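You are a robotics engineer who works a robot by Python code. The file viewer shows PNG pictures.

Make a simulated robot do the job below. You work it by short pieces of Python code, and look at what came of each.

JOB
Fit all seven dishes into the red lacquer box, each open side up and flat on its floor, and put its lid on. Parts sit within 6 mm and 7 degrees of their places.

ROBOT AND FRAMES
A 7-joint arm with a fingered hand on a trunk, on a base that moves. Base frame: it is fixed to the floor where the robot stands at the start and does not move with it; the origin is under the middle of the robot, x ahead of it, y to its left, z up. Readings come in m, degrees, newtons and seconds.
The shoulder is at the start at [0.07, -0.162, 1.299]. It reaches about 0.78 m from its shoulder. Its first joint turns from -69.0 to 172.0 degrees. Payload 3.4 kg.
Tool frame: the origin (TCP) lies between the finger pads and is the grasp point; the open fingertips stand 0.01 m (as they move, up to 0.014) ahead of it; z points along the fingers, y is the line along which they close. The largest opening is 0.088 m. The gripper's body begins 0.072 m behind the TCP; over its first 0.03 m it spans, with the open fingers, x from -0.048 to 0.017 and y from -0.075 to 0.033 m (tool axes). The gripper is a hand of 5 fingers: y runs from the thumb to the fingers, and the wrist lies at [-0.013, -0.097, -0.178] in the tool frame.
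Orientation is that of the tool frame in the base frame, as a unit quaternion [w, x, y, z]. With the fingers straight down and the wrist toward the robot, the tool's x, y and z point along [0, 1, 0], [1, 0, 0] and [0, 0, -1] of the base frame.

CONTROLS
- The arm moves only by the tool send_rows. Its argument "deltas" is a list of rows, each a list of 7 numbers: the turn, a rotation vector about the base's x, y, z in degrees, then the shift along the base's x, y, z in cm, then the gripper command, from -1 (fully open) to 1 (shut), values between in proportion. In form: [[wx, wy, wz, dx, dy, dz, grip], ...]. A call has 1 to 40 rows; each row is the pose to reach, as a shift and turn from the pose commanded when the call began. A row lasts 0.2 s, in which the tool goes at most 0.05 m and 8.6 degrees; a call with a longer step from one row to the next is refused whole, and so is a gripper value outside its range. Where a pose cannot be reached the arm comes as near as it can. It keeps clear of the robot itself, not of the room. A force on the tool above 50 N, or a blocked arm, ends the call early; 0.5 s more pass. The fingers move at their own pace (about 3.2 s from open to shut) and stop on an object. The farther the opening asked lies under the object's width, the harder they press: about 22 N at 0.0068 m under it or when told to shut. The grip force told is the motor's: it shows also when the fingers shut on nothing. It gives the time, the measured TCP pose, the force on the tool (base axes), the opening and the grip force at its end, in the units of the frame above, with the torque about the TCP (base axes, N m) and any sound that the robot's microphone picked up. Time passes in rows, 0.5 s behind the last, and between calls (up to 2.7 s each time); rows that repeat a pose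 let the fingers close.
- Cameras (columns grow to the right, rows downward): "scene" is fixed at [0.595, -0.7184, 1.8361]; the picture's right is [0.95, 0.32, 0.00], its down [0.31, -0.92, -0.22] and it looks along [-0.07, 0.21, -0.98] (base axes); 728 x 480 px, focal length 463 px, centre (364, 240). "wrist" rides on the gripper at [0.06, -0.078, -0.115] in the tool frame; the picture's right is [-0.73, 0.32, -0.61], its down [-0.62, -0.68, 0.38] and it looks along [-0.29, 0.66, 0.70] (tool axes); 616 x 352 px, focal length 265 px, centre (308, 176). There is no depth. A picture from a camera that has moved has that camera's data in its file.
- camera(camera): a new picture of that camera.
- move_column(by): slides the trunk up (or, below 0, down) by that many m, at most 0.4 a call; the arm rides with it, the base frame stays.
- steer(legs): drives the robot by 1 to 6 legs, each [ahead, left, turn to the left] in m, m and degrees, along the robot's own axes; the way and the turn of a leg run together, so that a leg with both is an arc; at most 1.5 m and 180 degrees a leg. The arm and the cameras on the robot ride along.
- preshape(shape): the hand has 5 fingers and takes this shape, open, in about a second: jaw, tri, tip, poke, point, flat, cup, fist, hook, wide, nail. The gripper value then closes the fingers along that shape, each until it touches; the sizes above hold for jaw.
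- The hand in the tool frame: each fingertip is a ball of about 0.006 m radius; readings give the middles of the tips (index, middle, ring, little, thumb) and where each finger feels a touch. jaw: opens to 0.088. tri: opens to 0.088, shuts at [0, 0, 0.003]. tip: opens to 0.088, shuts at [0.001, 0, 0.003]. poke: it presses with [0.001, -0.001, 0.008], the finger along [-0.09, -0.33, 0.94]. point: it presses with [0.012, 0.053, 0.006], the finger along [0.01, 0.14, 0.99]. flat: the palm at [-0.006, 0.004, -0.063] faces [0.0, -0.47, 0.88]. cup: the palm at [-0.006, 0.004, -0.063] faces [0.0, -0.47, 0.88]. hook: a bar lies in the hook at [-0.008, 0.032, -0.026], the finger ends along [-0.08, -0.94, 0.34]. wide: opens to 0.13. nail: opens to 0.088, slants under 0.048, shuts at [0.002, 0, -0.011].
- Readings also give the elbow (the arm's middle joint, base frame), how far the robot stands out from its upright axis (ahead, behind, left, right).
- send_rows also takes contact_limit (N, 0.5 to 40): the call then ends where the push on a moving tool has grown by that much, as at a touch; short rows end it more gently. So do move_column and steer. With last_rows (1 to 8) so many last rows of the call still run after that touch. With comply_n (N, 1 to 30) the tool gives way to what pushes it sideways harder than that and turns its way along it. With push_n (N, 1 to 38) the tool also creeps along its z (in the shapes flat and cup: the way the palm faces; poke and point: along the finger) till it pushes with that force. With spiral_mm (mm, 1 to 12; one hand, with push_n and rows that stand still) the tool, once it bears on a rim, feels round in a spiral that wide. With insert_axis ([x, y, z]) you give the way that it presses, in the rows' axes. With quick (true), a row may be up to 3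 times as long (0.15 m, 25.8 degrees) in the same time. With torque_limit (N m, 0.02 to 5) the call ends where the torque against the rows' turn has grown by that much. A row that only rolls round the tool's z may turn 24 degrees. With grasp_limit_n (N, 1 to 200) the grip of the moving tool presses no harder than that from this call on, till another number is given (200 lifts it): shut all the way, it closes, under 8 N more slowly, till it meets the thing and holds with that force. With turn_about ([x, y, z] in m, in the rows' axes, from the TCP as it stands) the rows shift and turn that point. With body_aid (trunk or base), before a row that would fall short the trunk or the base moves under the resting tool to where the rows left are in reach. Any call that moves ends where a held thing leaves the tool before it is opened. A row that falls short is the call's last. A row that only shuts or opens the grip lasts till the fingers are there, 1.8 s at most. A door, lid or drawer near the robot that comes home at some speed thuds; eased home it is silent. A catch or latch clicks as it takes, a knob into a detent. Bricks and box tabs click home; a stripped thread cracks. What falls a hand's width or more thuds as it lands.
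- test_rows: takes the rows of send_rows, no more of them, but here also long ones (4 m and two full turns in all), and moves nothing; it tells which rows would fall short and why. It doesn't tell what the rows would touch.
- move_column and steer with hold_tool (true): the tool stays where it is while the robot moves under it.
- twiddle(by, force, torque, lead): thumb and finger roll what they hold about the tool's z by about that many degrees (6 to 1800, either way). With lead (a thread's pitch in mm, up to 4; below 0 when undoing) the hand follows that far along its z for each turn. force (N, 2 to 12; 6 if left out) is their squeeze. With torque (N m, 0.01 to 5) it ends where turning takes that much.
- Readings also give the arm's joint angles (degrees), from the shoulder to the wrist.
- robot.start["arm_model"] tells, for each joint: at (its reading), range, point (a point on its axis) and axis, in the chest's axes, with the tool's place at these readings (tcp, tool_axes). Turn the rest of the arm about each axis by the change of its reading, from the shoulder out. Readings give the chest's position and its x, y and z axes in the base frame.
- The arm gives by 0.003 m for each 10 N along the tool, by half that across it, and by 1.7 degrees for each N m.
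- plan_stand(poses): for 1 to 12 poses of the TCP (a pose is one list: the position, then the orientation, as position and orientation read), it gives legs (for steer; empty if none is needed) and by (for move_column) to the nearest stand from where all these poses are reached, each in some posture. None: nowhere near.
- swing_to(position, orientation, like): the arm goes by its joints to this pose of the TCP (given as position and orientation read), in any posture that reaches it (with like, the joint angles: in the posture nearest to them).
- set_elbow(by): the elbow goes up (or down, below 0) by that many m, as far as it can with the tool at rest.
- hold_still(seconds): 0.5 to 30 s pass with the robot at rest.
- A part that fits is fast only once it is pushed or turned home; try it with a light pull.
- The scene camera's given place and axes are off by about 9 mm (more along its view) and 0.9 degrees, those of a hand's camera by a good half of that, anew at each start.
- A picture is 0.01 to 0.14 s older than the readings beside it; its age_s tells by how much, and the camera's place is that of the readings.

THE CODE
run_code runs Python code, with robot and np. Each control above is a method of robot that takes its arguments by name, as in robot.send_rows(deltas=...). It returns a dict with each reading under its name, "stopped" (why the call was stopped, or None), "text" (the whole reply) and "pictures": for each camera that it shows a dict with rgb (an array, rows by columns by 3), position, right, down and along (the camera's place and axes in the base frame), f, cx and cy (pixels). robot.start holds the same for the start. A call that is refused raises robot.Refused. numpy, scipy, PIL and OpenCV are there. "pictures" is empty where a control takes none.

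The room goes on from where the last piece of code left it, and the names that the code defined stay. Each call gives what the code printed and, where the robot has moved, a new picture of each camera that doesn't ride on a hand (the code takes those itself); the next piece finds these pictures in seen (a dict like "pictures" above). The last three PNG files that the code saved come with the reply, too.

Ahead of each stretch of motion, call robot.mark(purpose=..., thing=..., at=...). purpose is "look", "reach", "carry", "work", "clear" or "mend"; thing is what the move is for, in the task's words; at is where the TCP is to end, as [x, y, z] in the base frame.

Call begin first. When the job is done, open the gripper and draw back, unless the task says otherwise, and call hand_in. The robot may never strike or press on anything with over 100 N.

Request:
begin()

```text
The code runs in /workdir/runs/start0.
clock: 0.0
position: [0.2462, -0.3448, 1.0126]
orientation: [-0.001, 0.708, 0.707, 0.001]
force: [-0.2, 0.5, 0.3]
moment: [-0.03, 0.05, 0.02]
grip_width: 0.0875
grip_force: 0.1
shape: jaw
fingertips: [[0.0052, 0.0489, 0.0022], [-0.0092, 0.0494, 0.0028], [-0.0226, 0.05, 0.0004], [-0.0358, 0.0477, -0.0154], [-0.0003, -0.0493, 0.0006]]
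joint angles: [-20.3, 125.6, -57.1, 143.9, 136.0, 42.2, -33.5]
elbow: [0.1415, -0.4287, 1.4436]
trunk travel left (down, up): [-0.785, 0.155]
robot x, y, heading: [-0.004, 0.0005, 0.2]
stands out: [0.31, 0.261, 0.261, 0.5]
chest position: [-0.0007, -0.0026, 1.2995]
chest axes: [[1.0, 0.0, 0.0001], [0.0, 1.0, 0.0023], [-0.0001, -0.0023, 1.0]]
at 0 s; pictures: scene
```

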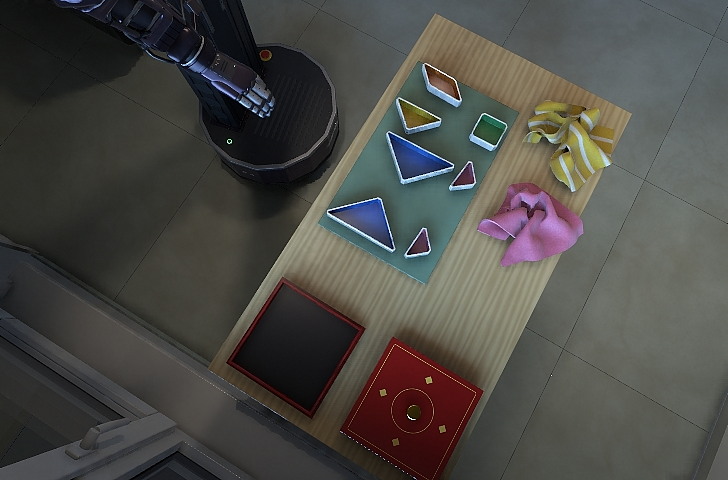

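```python
from PIL import Image
import cv2
s=robot.start
print({k:v for k,v in s.items() if k not in('pictures','text')})
p=s['pictures']['scene']
print({k:v for k,v in p.items() if k!='rgb'})
im=Image.fromarray(p['rgb'])
im.crop((300,40,540,300)).resize((1200,1300),Image.BICUBIC).save('a.png')
im.crop((200,260,520,480)).resize((1280,880),Image.BICUBIC).save('b.png')
w=robot.camera(camera='wrist')
print(w['text'])
pw=w['pictures']['wrist']
print({k:v for k,v in pw.items() if k!='rgb'})
Image.fromarray(pw['rgb']).save('c.png')
```

```text
{'stopped': None, 'clock': 0.0, 'position': [0.2462, -0.3448, 1.0126], 'orientation': [-0.001, 0.708, 0.707, 0.001], 'force': [-0.2, 0.5, 0.3], 'moment': [-0.03, 0.05, 0.02], 'grip_width': 0.0875, 'grip_force': 0.1, 'shape': 'jaw', 'fingertips': [[0.0052, 0.0489, 0.0022], [-0.0092, 0.0494, 0.0028], [-0.0226, 0.05, 0.0004], [-0.0358, 0.0477, -0.0154], [-0.0003, -0.0493, 0.0006]], 'joint angles': [-20.3, 125.6, -57.1, 143.9, 136.0, 42.2, -33.5], 'elbow': [0.1415, -0.4287, 1.4436], 'trunk travel left (down, up)': [-0.785, 0.155], 'robot x, y, heading': [-0.004, 0.0005, 0.2], 'stands out': [0.31, 0.261, 0.261, 0.5], 'chest position': [-0.0007, -0.0026, 1.2995], 'chest axes': [[1.0, 0.0, 0.0001], [0.0, 1.0, 0.0023], [-0.0001, -0.0023, 1.0]], 'arm_model': {'at': [-20.28, 125.59, -57.1, 143.93, 135.98, 42.23, -33.45], 'range': [[-66.0, 170.0], [-23.0, 147.0], [-147.0, 147.0], [2.0, 144.0], [-164.0, 164.0], [-81.0, 81.0], [-172.0, 172.0]], 'point': [[0.0702, -0.0922, 0.0002], [0.0702, -0.1587, 0.0004], [0.0889, -0.234, 0.0511], [0.1403, -0.4235, 0.146], [0.1498, -0.4178, 0.0584], [0.1493, -0.3525, -0.1067], [0.1824, -0.3527, -0.1506]], 'axis': [[0.0, -1.0, 0.0023], [-0.938, 0.0008, 0.3467], [0.2018, -0.8119, 0.5478], [0.9407, 0.3164, 0.1225], [-0.0025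, 0.3675, -0.93], [-0.4406, -0.8353, -0.3289], [0.6014, -0.0027, -0.7989]], 'slides': [False, False, False, False, False, False, False], 'tcp': [0.2461, -0.3405, -0.2846], 'tool_axes': [[0.0003, 1.0, -0.0032], [1.0, -0.0003, -0.0005], [-0.0005, -0.0032, -1.0]]}}
{'position': array([ 0.595 , -0.7184,  1.8361]), 'right': array([0.9474, 0.32  , 0.    ]), 'down': array([ 0.3123, -0.9248, -0.2175]), 'along': array([-0.0696,  0.206 , -0.9761]), 'f': 462.6, 'cx': 364.0, 'cy': 240.0, 'age_s': 0.093}
taken
{'position': array([ 0.1678, -0.285 ,  1.1278]), 'right': array([ 0.3232, -0.7268,  0.6062]), 'down': array([-0.6805, -0.6235, -0.3849]), 'along': array([ 0.6577, -0.2881, -0.6961]), 'f': 264.7, 'cx': 308.0, 'cy': 176.0, 'age_s': 0.12}
at 0 s; pictures: a.png, b.png, c.png
```

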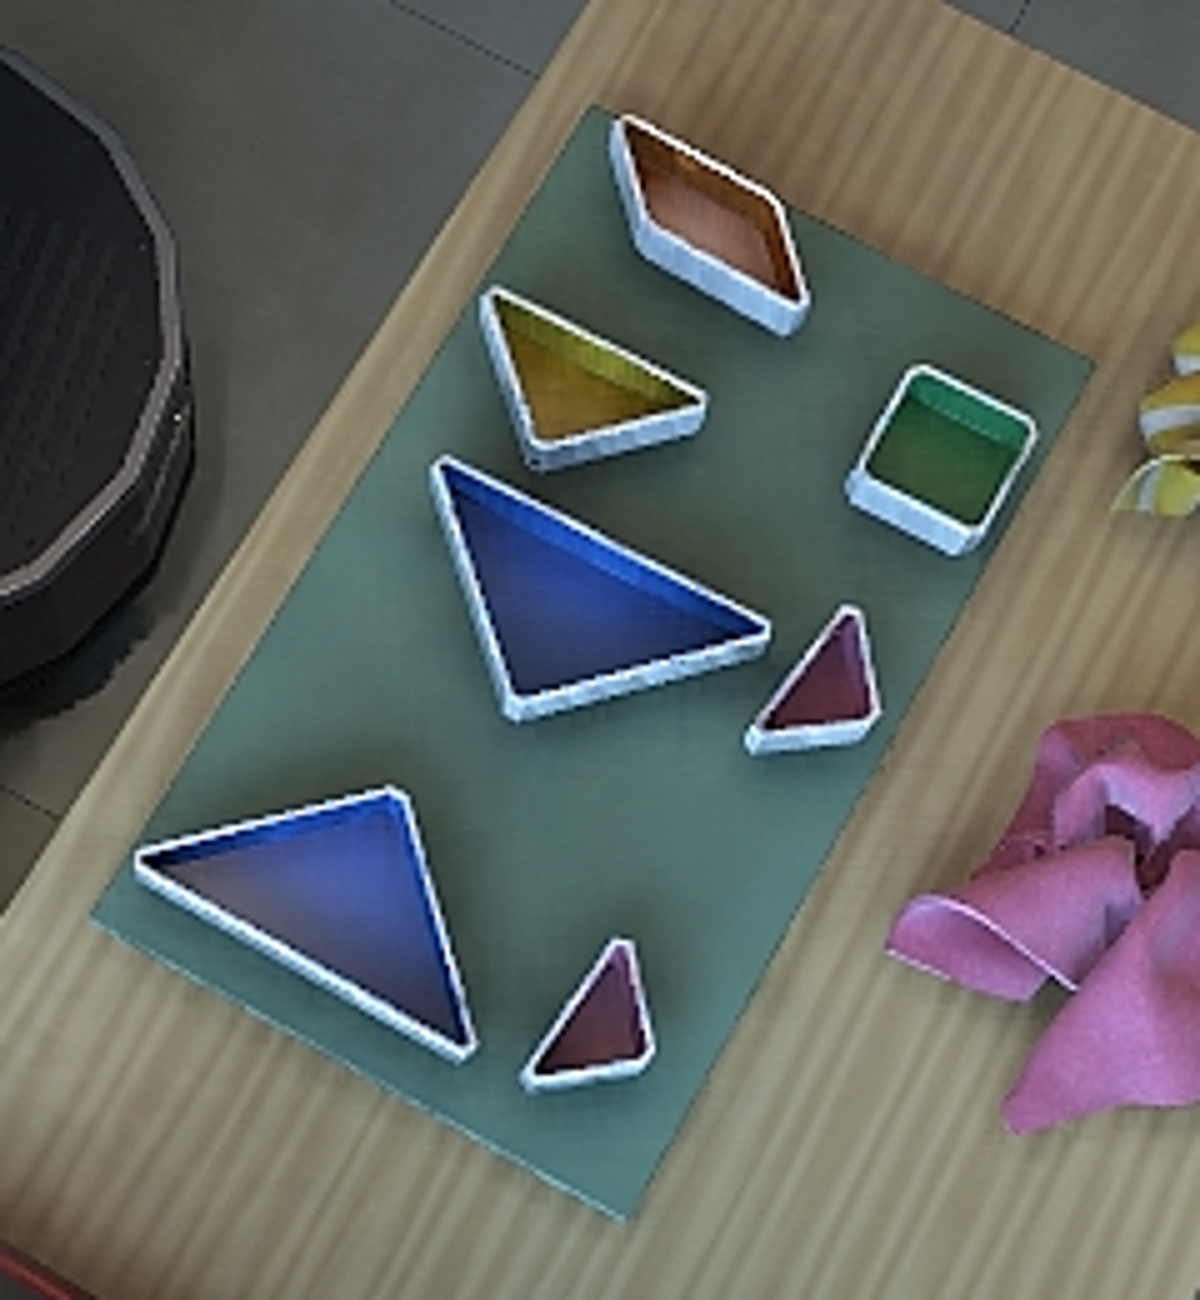

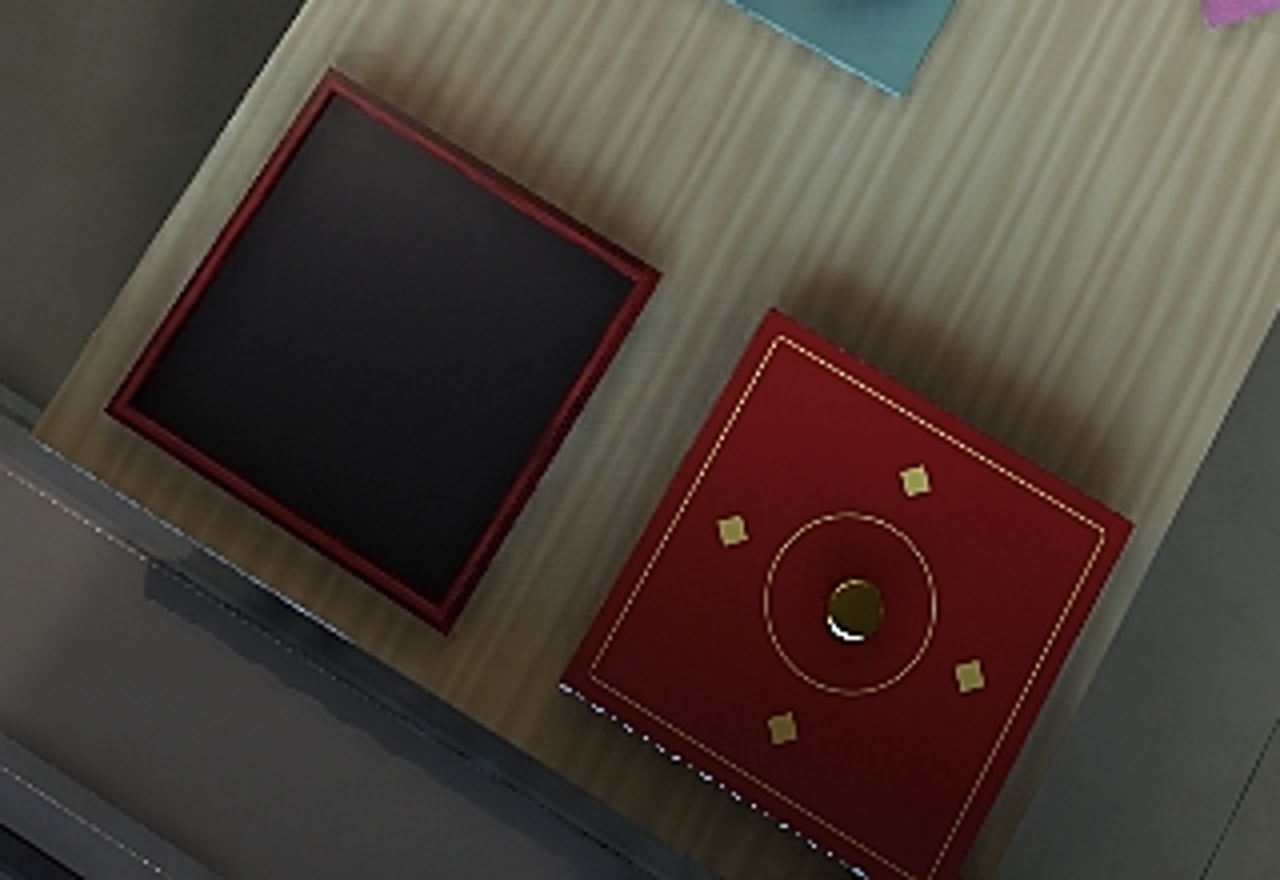

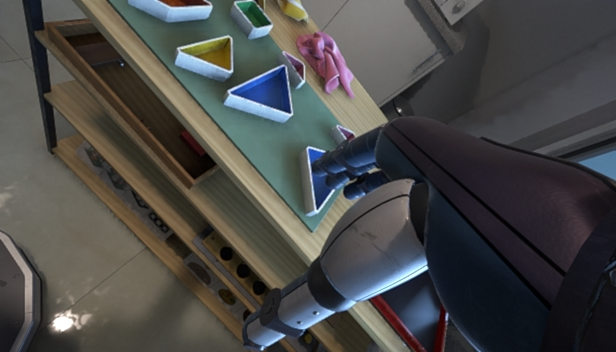

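```python
from scipy.spatial.transform import Rotation as Rot
from scipy.optimize import least_squares
S0=p; W0=pw
def ray(P,u,v):
    d=P['along']+P['right']*(u-P['cx'])/P['f']+P['down']*(v-P['cy'])/P['f']
    return d/np.linalg.norm(d)
def onz(P,u,v,z):
    d=ray(P,u,v); return P['position']+d*(z-P['position'][2])/d[2]
def proj(P,X):
    X=np.asarray(X,float)-P['position']
    a=X@P['along']
    return np.stack([P['cx']+P['f']*(X@P['right'])/a,P['cy']+P['f']*(X@P['down'])/a],-1)
def tri(obs):
    A=np.zeros((3,3));b=np.zeros(3)
    for P,u,v in obs:
        d=ray(P,u,v);M=np.eye(3)-np.outer(d,d);A+=M;b+=M@P['position']
    X=np.linalg.solve(A,b)
    return X,[np.round(proj(P,X)-[u,v],1) for P,u,v in obs]
def crop(P,box,k,name,gam=1.0):
    a=P['rgb']
    if gam!=1: a=(255*(a/255.)**gam).astype(np.uint8)
    im=Image.fromarray(a).crop(box); im=im.resize((im.width*k,im.height*k),Image.BICUBIC); im.save(name); return im
crop(W0,(110,0,390,240),5,'a.png')
```

```text
at 0 s; pictures: a.png
```

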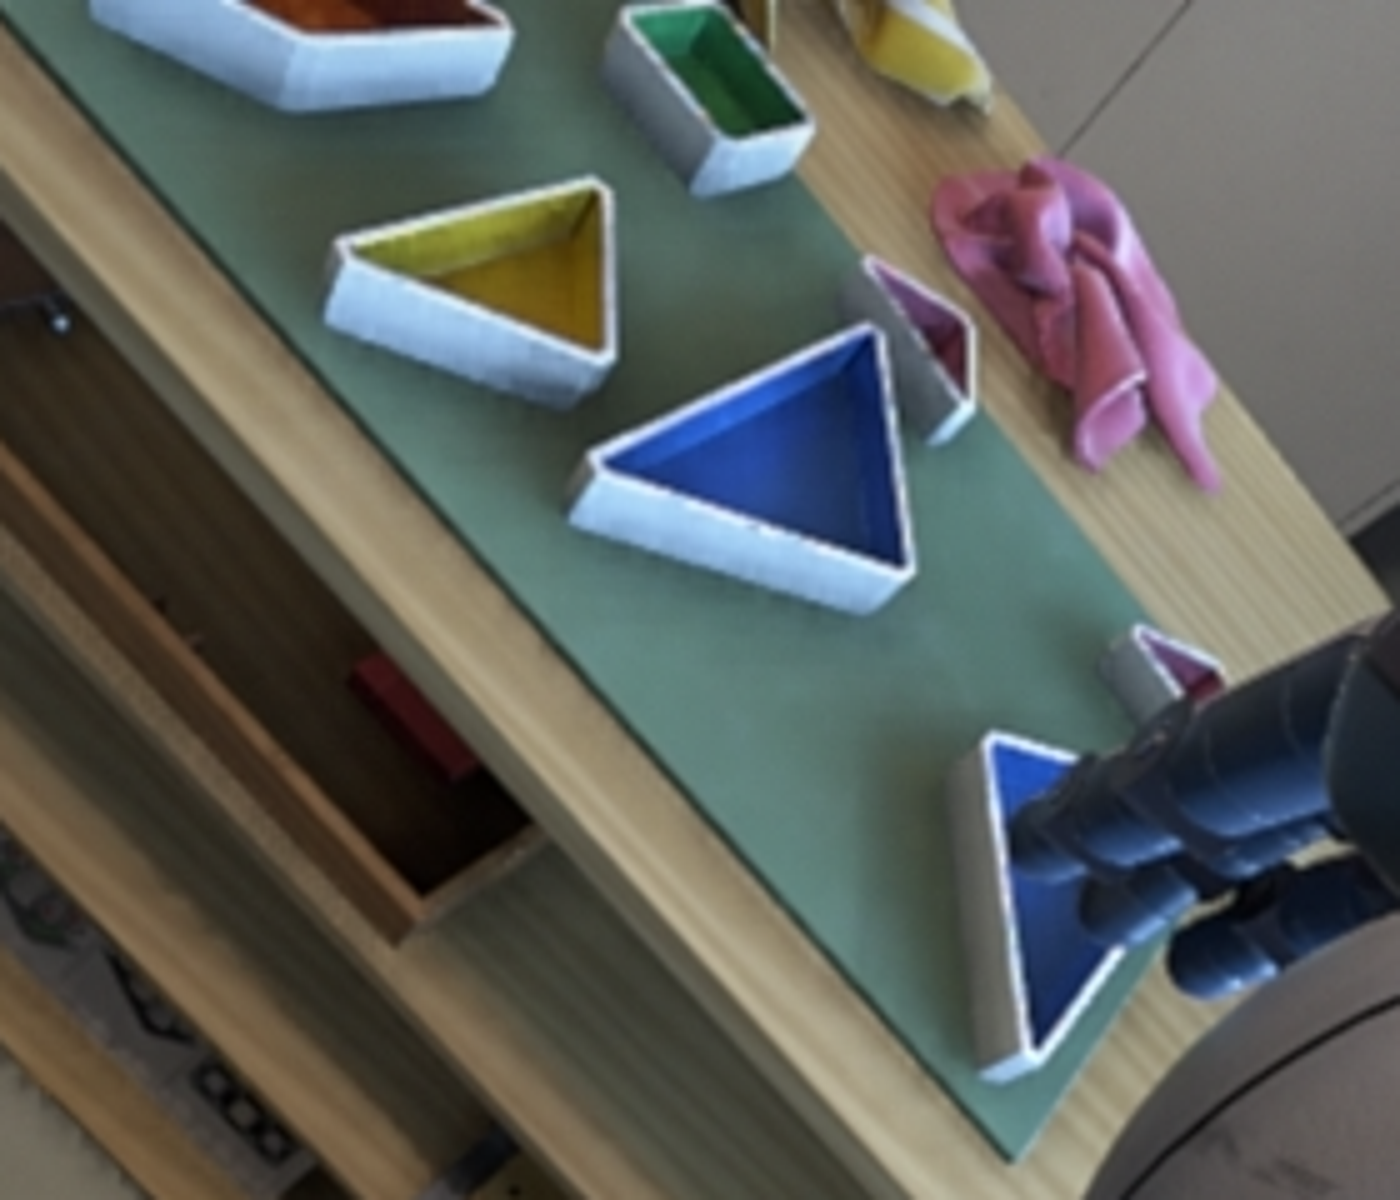

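```python
sc=lambda x,y:(S0,300+x/5,40+y/5)
wc=lambda x,y:(W0,110+x/5,y/5)
pairs={'y1':((490,292),(342,247)),'y2':((703,400),(600,184)),'y3':((538,447),(606,358)),
'b1':((442,462),(597,457)),'b2':((768,628),(875,329)),'b3':((515,700),(905,570)),
'B1':((140,858),(1033,1055)),'B2':((398,792),(992,738)),
'g1':((918,368),(628,10)),'g2':((857,470),(725,145)),'g3':((972,530),(810,122)),
'p1':((850,607),(870,260)),'p2':((878,710),(970,320)),'p3':((752,735),(970,405)),'q1':((623,942),(1138,628)),
'mat':((92,917),(1013,1162)),'b3b':((515,720),(862,612)),'y3b':((540,470),(560,406))}
for k,(a,b) in pairs.items():
    X,e=tri([sc(*a),wc(*b)]);print(k,X.round(4),e)
```

```text
y1 [ 0.4876 -0.1429  0.8144] [array([-0. ,  0.1]), array([-0.1, -0.2])]
y2 [ 0.6018 -0.1641  0.8115] [array([-0.2,  0.5]), array([-0.3, -0.8])]
y3 [ 0.534  -0.2109  0.8108] [array([ 0., -0.]), array([0. , 0.1])]
b1 [ 0.4932 -0.2329  0.8126] [array([ 0.2, -0.4]), array([0.3, 0.7])]
b2 [ 0.6642 -0.2649  0.8086] [array([-0.3,  0.5]), array([-0.2, -0.7])]
b3 [ 0.5627 -0.3337  0.8071] [array([ 0.4, -0.5]), array([0.3, 0.8])]
B1 [ 0.4225 -0.4617  0.8052] [array([ 0.9, -0.6]), array([0.5, 1.4])]
B2 [ 0.5249 -0.3948  0.8077] [array([ 0.4, -0.3]), array([0.2, 0.6])]
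g1 [ 0.6953 -0.1168  0.8131] [array([-0.4,  0.9]), array([-0.5, -1.3])]
g2 [ 0.682  -0.1752  0.8093] [array([-0.4,  0.9]), array([-0.5, -1.2])]
g3 [ 0.7423 -0.1872  0.8094] [array([-0.4,  0.8]), array([-0.3, -1. ])]
p1 [ 0.6976 -0.2439  0.8098] [array([-0.5,  0.9]), array([-0.4, -1.1])]
p2 [ 0.7237 -0.2899  0.8091] [array([-0.8,  1.2]), array([-0.5, -1.5])]
p3 [ 0.6726 -0.3158  0.8082] [array([ 0.2, -0.3]), array([0.1, 0.4])]
q1 [ 0.6447 -0.4305  0.8062] [array([ 0.1, -0.1]), array([0. , 0.1])]
mat [ 0.4057 -0.488   0.7723] [array([ 1.1, -0.6]), array([0.5, 1.7])]
b3b [ 0.5645 -0.333   0.7762] [array([ 0.1, -0.1]), array([0.1, 0.3])]
y3b [ 0.5367 -0.2059  0.7778] [array([ 0. , -0.1]), array([0.1, 0.2])]
at 0 s; pictures: none, as the robot has not moved
```

```python
from PIL import ImageDraw
def avgpic(name,n=8):
    L=[robot.camera(camera=name)['pictures'][name] for _ in range(n)]
    P=dict(L[-1]);P['f32']=np.mean([l['rgb'].astype(np.float32) for l in L],0);P['rgb']=P['f32'].round().astype(np.uint8);return P
S0=avgpic('scene');W0=avgpic('wrist')
def top(P,z,x0,x1,y0,y1,res=0.0005,name=None,gam=1,grid=0.05,polys=()):
    xs=np.arange(x0,x1,res);ys=np.arange(y1,y0,-res)
    X,Y=np.meshgrid(xs,ys);G=np.stack([X,Y,np.full_like(X,z)],-1)
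    uv=proj(P,G).astype(np.float32)-0.5
    a=P['rgb']
    if gam!=1: a=(255*(a/255.)**gam).astype(np.uint8)
    o=cv2.remap(a,uv[...,0],uv[...,1],cv2.INTER_CUBIC)
    o[((G-P['position'])@P['along'])<0.01]=0
    im=Image.fromarray(o);d=ImageDraw.Draw(im)
    if grid:
        for x in np.arange(np.ceil(x0/grid)*grid,x1,grid):
            d.text(((x-x0)/res+2,2),'%.2f'%x,fill=(255,255,0))
            for y in np.arange(np.ceil(y0/grid)*grid,y1,grid):
                u,v=(x-x0)/res,(y1-y)/res
                d.line([u-4,v,u+4,v],fill=(255,255,0));d.line([u,v-4,u,v+4],fill=(255,255,0))
        for y in np.arange(np.ceil(y0/grid)*grid,y1,grid): d.text((2,(y1-y)/res+2),'%.2f'%y,fill=(255,255,0))
    for q in polys:
        pts=[((a[0]-x0)/res,(y1-a[1])/res) for a in q];d.line(pts+pts[:1],fill=(255,0,0))
    if name: im.save(name)
    return im
top(S0,0.809,0.38,0.80,-0.55,0.0,0.0004,'a.png')
top(S0,0.81,0.22,0.85,-0.95,-0.5,0.0005,'b.png',gam=0.6)
print(robot.camera(camera='scene').keys())
```

```text
dict_keys(['stopped', 'text', 'taken', 'pictures'])
at 0 s; pictures: a.png, b.png
```

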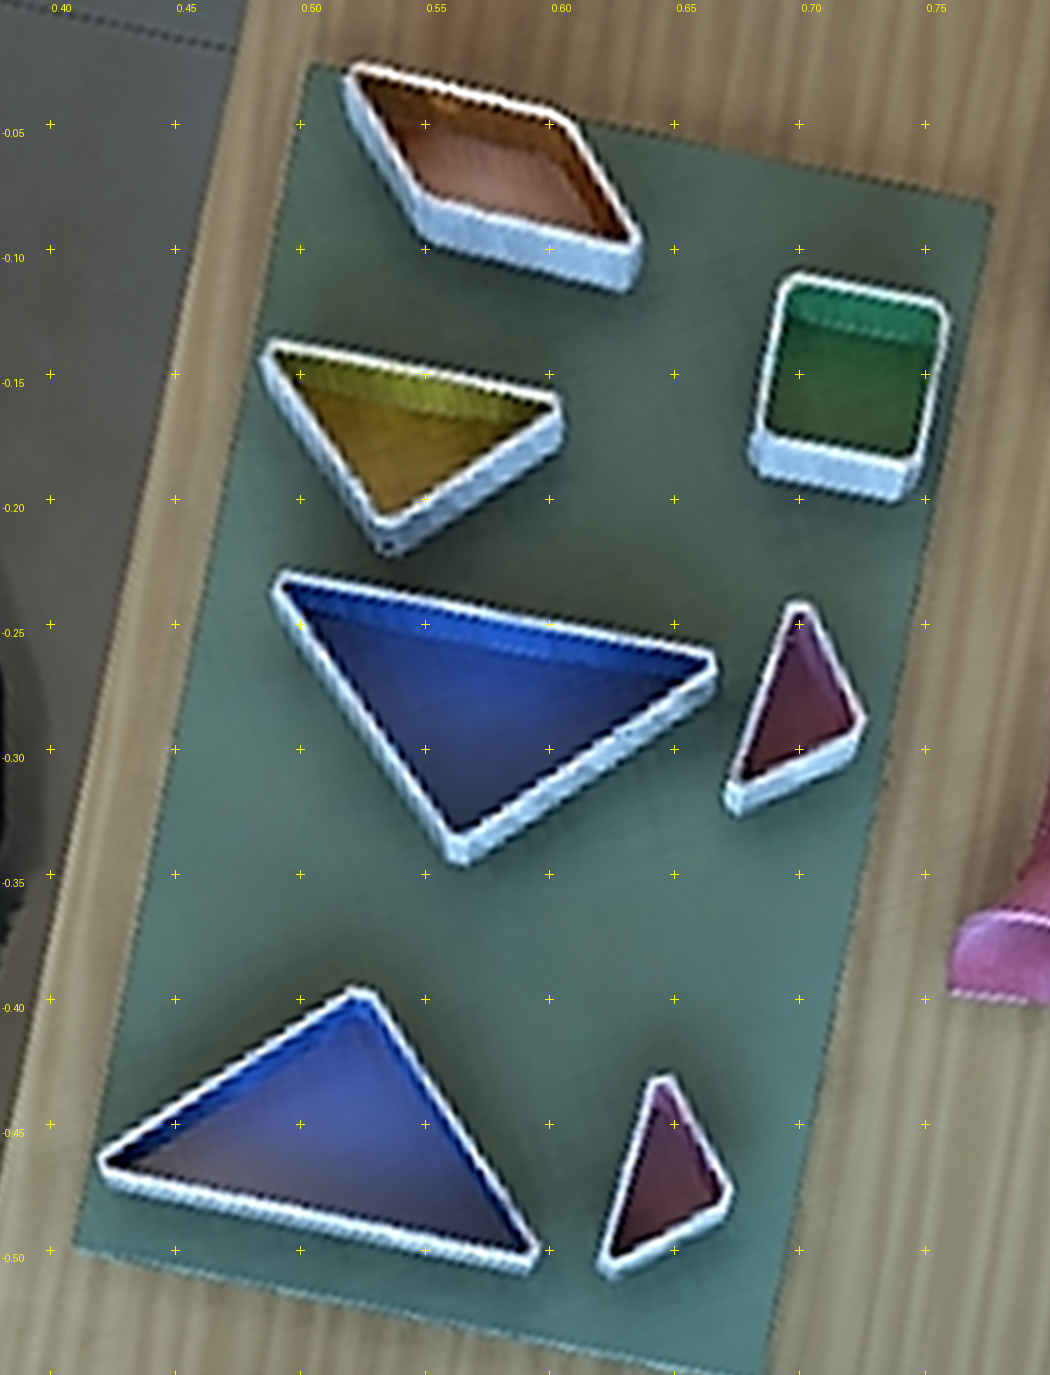

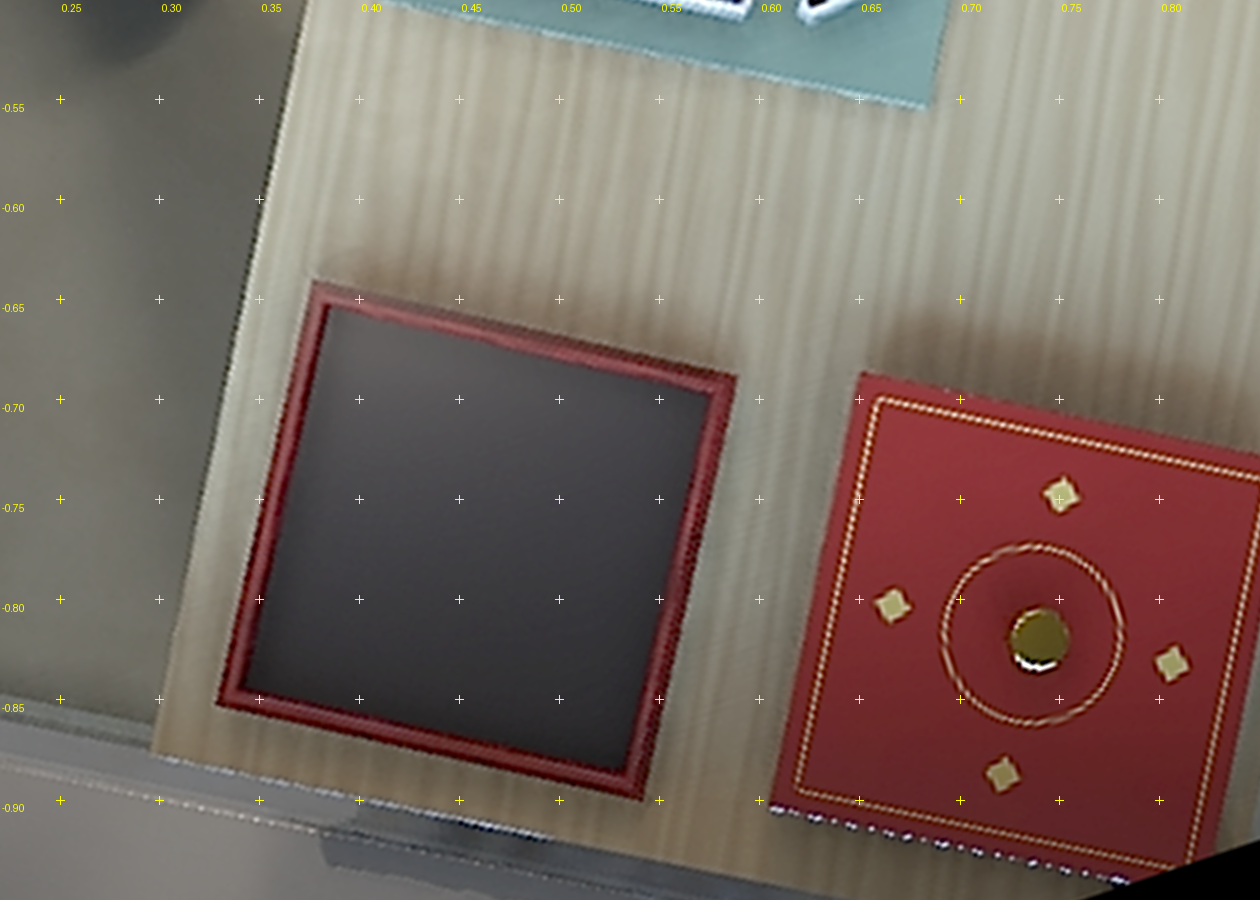

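```python
S0=avgpic('scene',16);W0=avgpic('wrist',16)
crop(S0,(215,268,375,428),8,'a.png',gam=0.55)
crop(W0,(340,240,490,352),8,'b.png',gam=0.55)
crop(S0,(0,0,728,480),2,'c.png',gam=0.55)
```

```text
at 0 s; pictures: a.png, b.png, c.png
```

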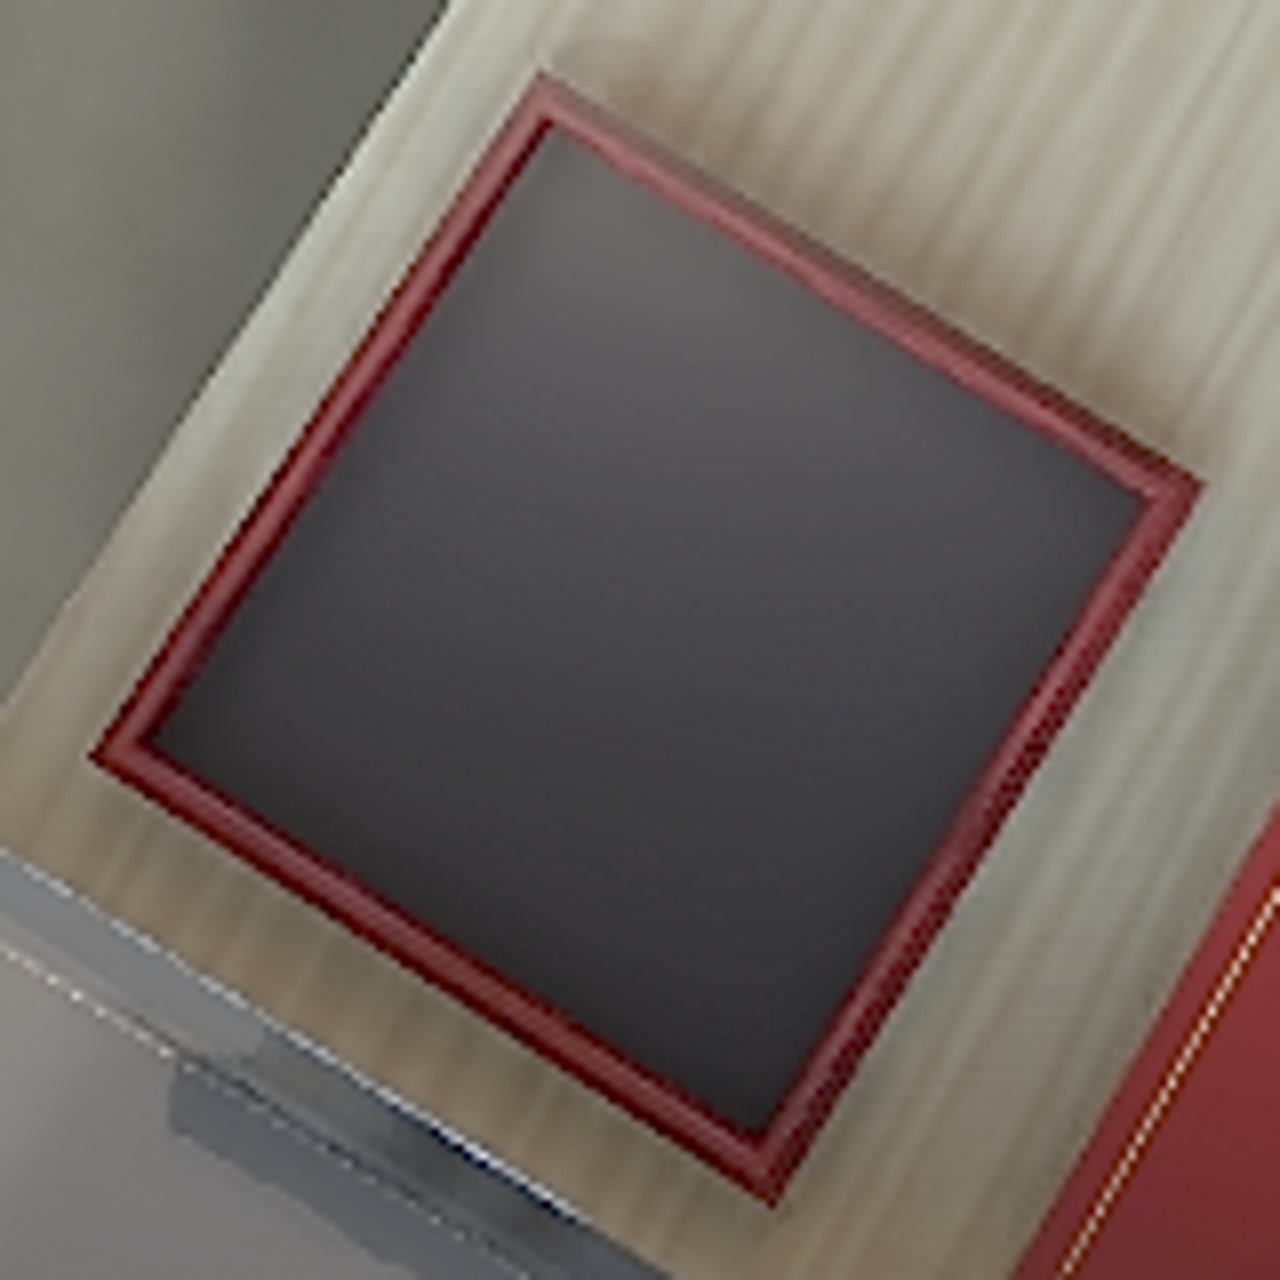

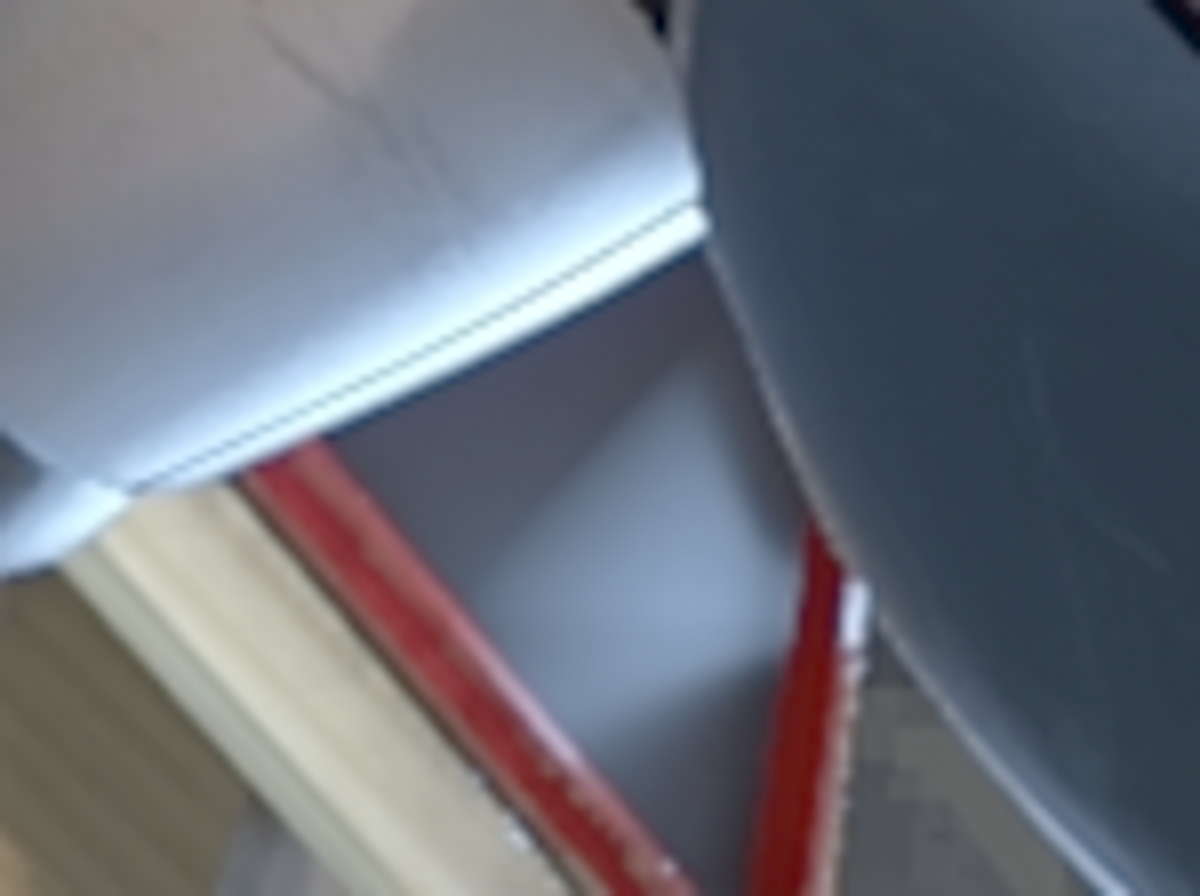

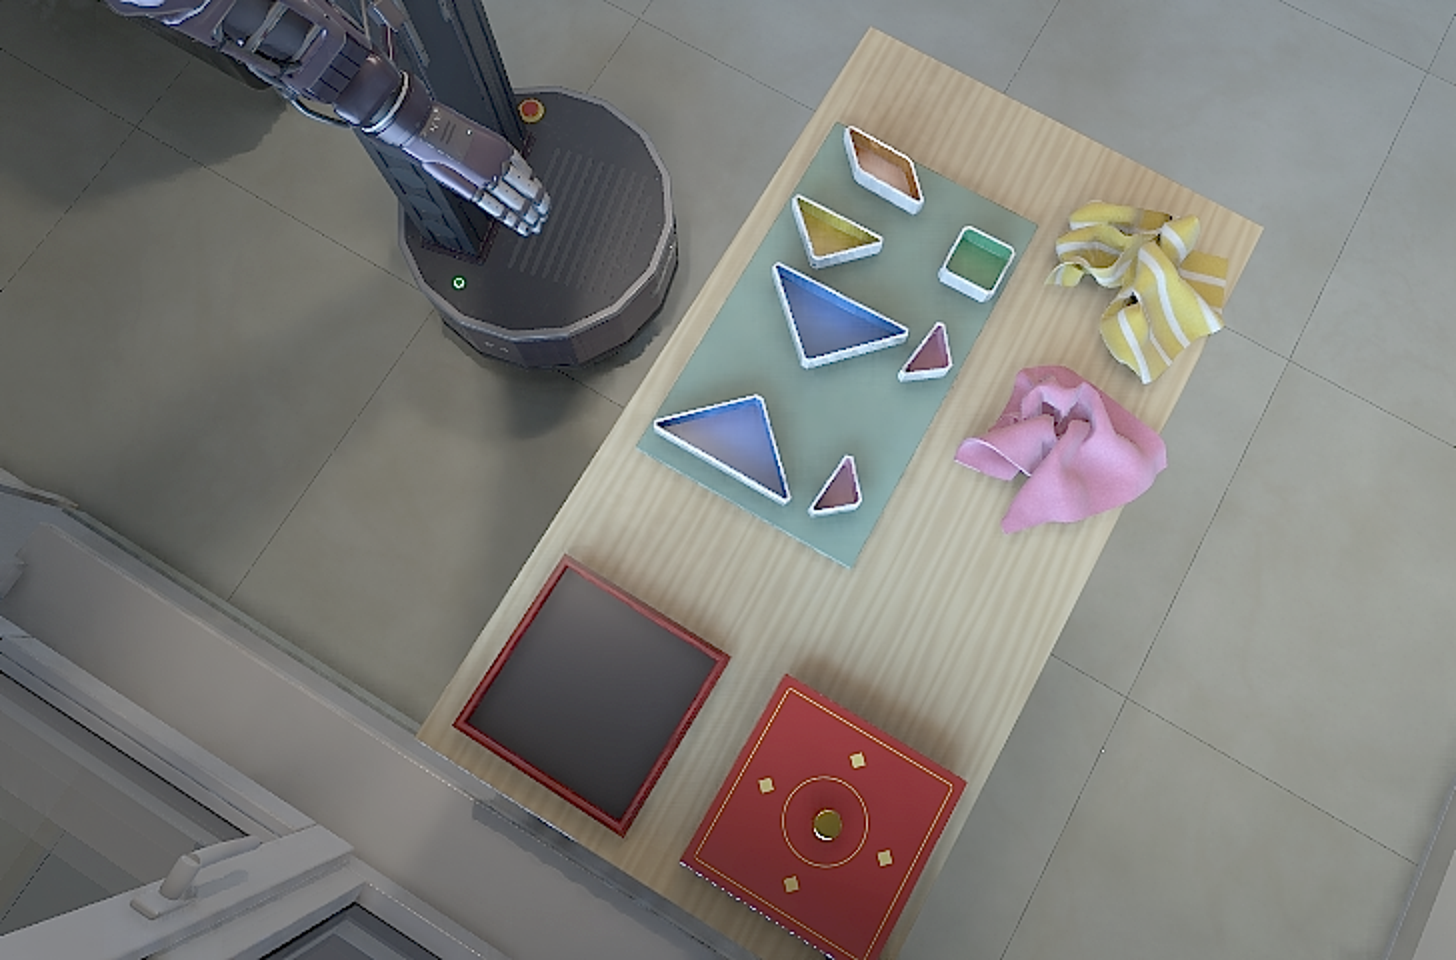

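```python
crop(W0,(330,0,616,220),5,'a.png',gam=0.5)
crop(S0,(0,200,400,480),3,'b.png',gam=0.5)
th=np.radians(-12.5);U=np.array([np.cos(th),np.sin(th),0]);V=np.array([-np.sin(th),np.cos(th),0])
for nm,(u,v,z) in dict(floor1=(0,234,0),floor2=(212,362,0),tab1=(208,371,.776),tab2=(380,479,.776),tab3=(435,13,.776),tab4=(632,114,.776)).items():
    X=onz(S0,u,v,z);print(nm,X.round(3),round(X@U,3),round(X@V,3))
print(S0['position']@U,S0['position']@V)
```

```text
floor1 [-0.95  -0.782  0.   ] -0.758 -0.969
floor2 [ 0.065 -0.973  0.   ] 0.274 -0.935
tab1 [ 0.288 -0.886  0.776] 0.473 -0.802
tab2 [ 0.716 -0.972  0.776] 0.91 -0.794
tab3 [0.501 0.146 0.776] 0.457 0.251
tab4 [1.051 0.025 0.776] 1.02 0.252
0.7363863428894933 -0.572589481221789
at 0 s; pictures: a.png, b.png
```

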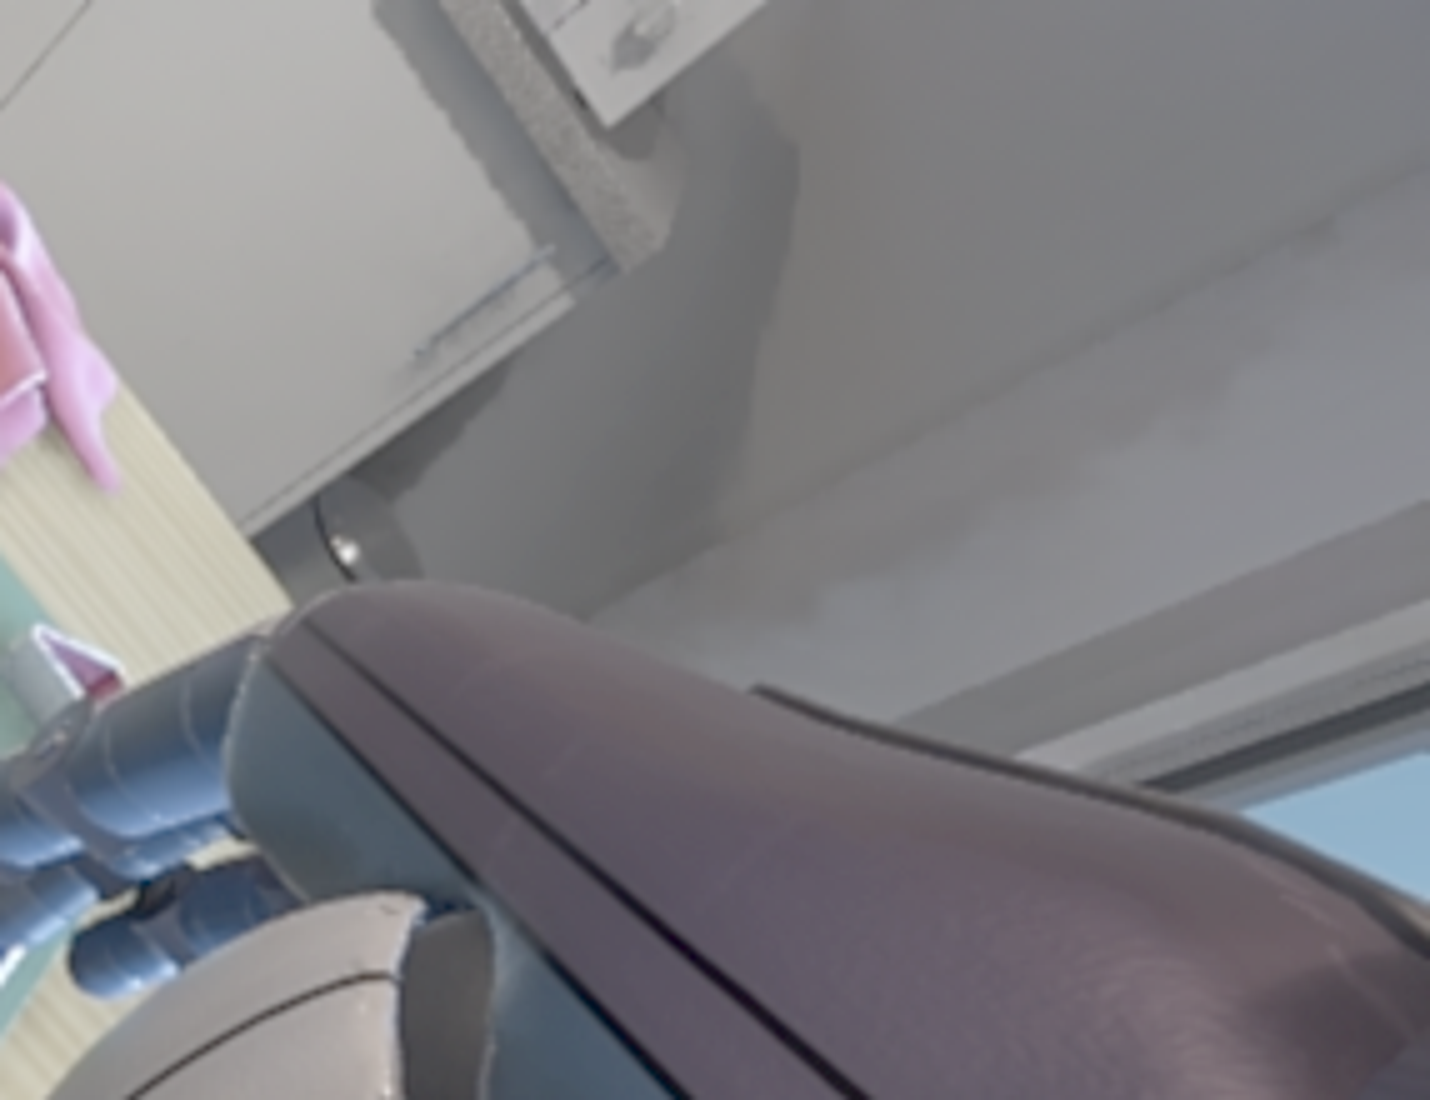

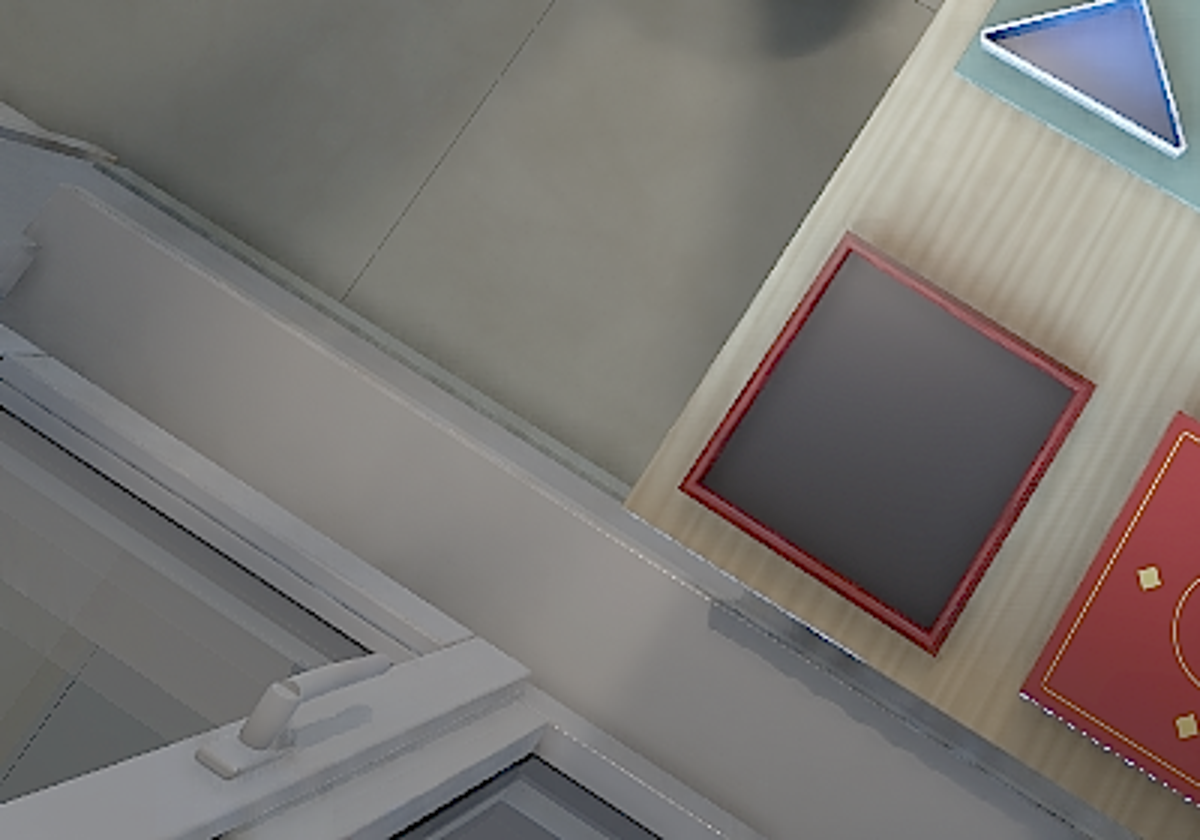

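```python
from scipy.ndimage import map_coordinates, gaussian_filter1d
# sill check
n=np.cross(ray(S0,70/3,200+185/3),ray(S0,1000/3,200+770/3));d=ray(W0,330+755/5,688/5)
X=W0['position']+d*((S0['position']-W0['position'])@n)/(d@n);print('sill corner',X.round(3),X@U,X@V)
TILE={'L':[(-2,0),(2,0),(0,2)],'M':[(-2**.5,0),(2**.5,0),(0,2**.5)],'S':[(-1,0),(1,0),(0,1)],
'Q':np.array([(-1,-1),(1,-1),(1,1),(-1,1)])*2**-.5,'P':[(-.5,-.5),(1.5,-.5),(.5,.5),(-1.5,.5)]}
TILE={k:np.array(v,float)-np.mean(v,0) for k,v in TILE.items()}
KIND={'B':'L','b':'L','Y':'M','s1':'S','s2':'S','G':'Q','O':'P'}
def inset(poly,g):
    e=np.roll(poly,-1,0)-poly;e/=np.linalg.norm(e,axis=1)[:,None];nn=np.stack([-e[:,1],e[:,0]],1);pn=np.roll(nn,1,0)
    return poly+g*(nn+pn)/(1+(nn*pn).sum(1))[:,None]
def R2(a): c,s=np.cos(np.radians(a)),np.sin(np.radians(a));return np.array([[c,-s],[s,c]])
def lift(p,z): return np.c_[p,np.full(len(p),z)]
def dpoly(k,pose,L,g,z): return lift(inset(TILE[KIND[k]]*L/4,g)@R2(pose[2]).T+pose[:2],z)
init={'B':[.5135,-.4535,-12],'b':[.5735,-.2765,169],'Y':[.541,-.171,169],'s1':[.646,-.4725,-106],'s2':[.699,-.283,-109],'G':[.7205,-.1485,-11],'O':[.577,-.0615,-13]}
def overlay(P,box,k,segs,name,pts=None,gam=0.8):
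    im=crop(P,box,k,name,gam);d=ImageDraw.Draw(im)
    for a,b in segs:
        q=(proj(P,np.array([a,b]))-box[:2])*k;d.line(list(q.ravel()),fill=(255,0,0))
    if pts is not None:
        for q in (np.array(pts)-box[:2])*k: d.ellipse([q[0]-1,q[1]-1,q[0]+1,q[1]+1],fill=(0,255,0))
    im.save(name);return im
def ring(p): return [(p[i],p[(i+1)%len(p)]) for i in range(len(p))]
segs=sum([ring(dpoly(k,np.array(v),.2,.003,.809)) for k,v in init.items()],[])
overlay(S0,(310,50,520,280),6,segs,'a.png')
overlay(W0,(110,0,390,240),5,segs,'b.png')
# profiles across a rim
for P in (S0,W0):
    a,b=ring(dpoly('b',np.array(init['b']),.2,.003,.809))[0];a,b=proj(P,np.array([a,b]));e=(b-a)/np.linalg.norm(b-a);nn=np.array([-e[1],e[0]])
    q=(a+(b-a)*np.linspace(.3,.7,30)[:,None])[:,None]+nn*np.arange(-4,4.1,.5)[:,None]
    print(np.array([map_coordinates(P['f32'][...,c],[q[...,1]-.5,q[...,0]-.5],order=1).mean(0) for c in range(3)]).round())
```

```text
sill corner [ 1.334 -1.096  0.834] 1.5396204494625754 -0.7810181864077475
[[ 39.  35.  33.  32.  28.  24.  42. 103. 174. 184. 119.  54.  38.  46.
   53.  55.  55.]
 [ 85.  84.  84.  83.  79.  73.  87. 142. 205. 207. 136.  67.  48.  55.
   61.  63.  64.]
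 [184. 186. 188. 188. 181. 169. 172. 205. 240. 227. 152.  75.  48.  51.
   55.  56.  56.]]
[[ 42.  41.  43.  50.  71. 106. 147. 178. 188. 169. 132.  94.  69.  60.
   60.  62.  63.]
 [ 96.  94.  93.  97. 112. 141. 176. 202. 206. 184. 144. 104.  78.  69.
   70.  72.  73.]
 [209. 206. 201. 199. 205. 221. 239. 248. 239. 207. 157. 109.  77.  63.
   61.  61.  61.]]
at 0 s; pictures: a.png, b.png
```

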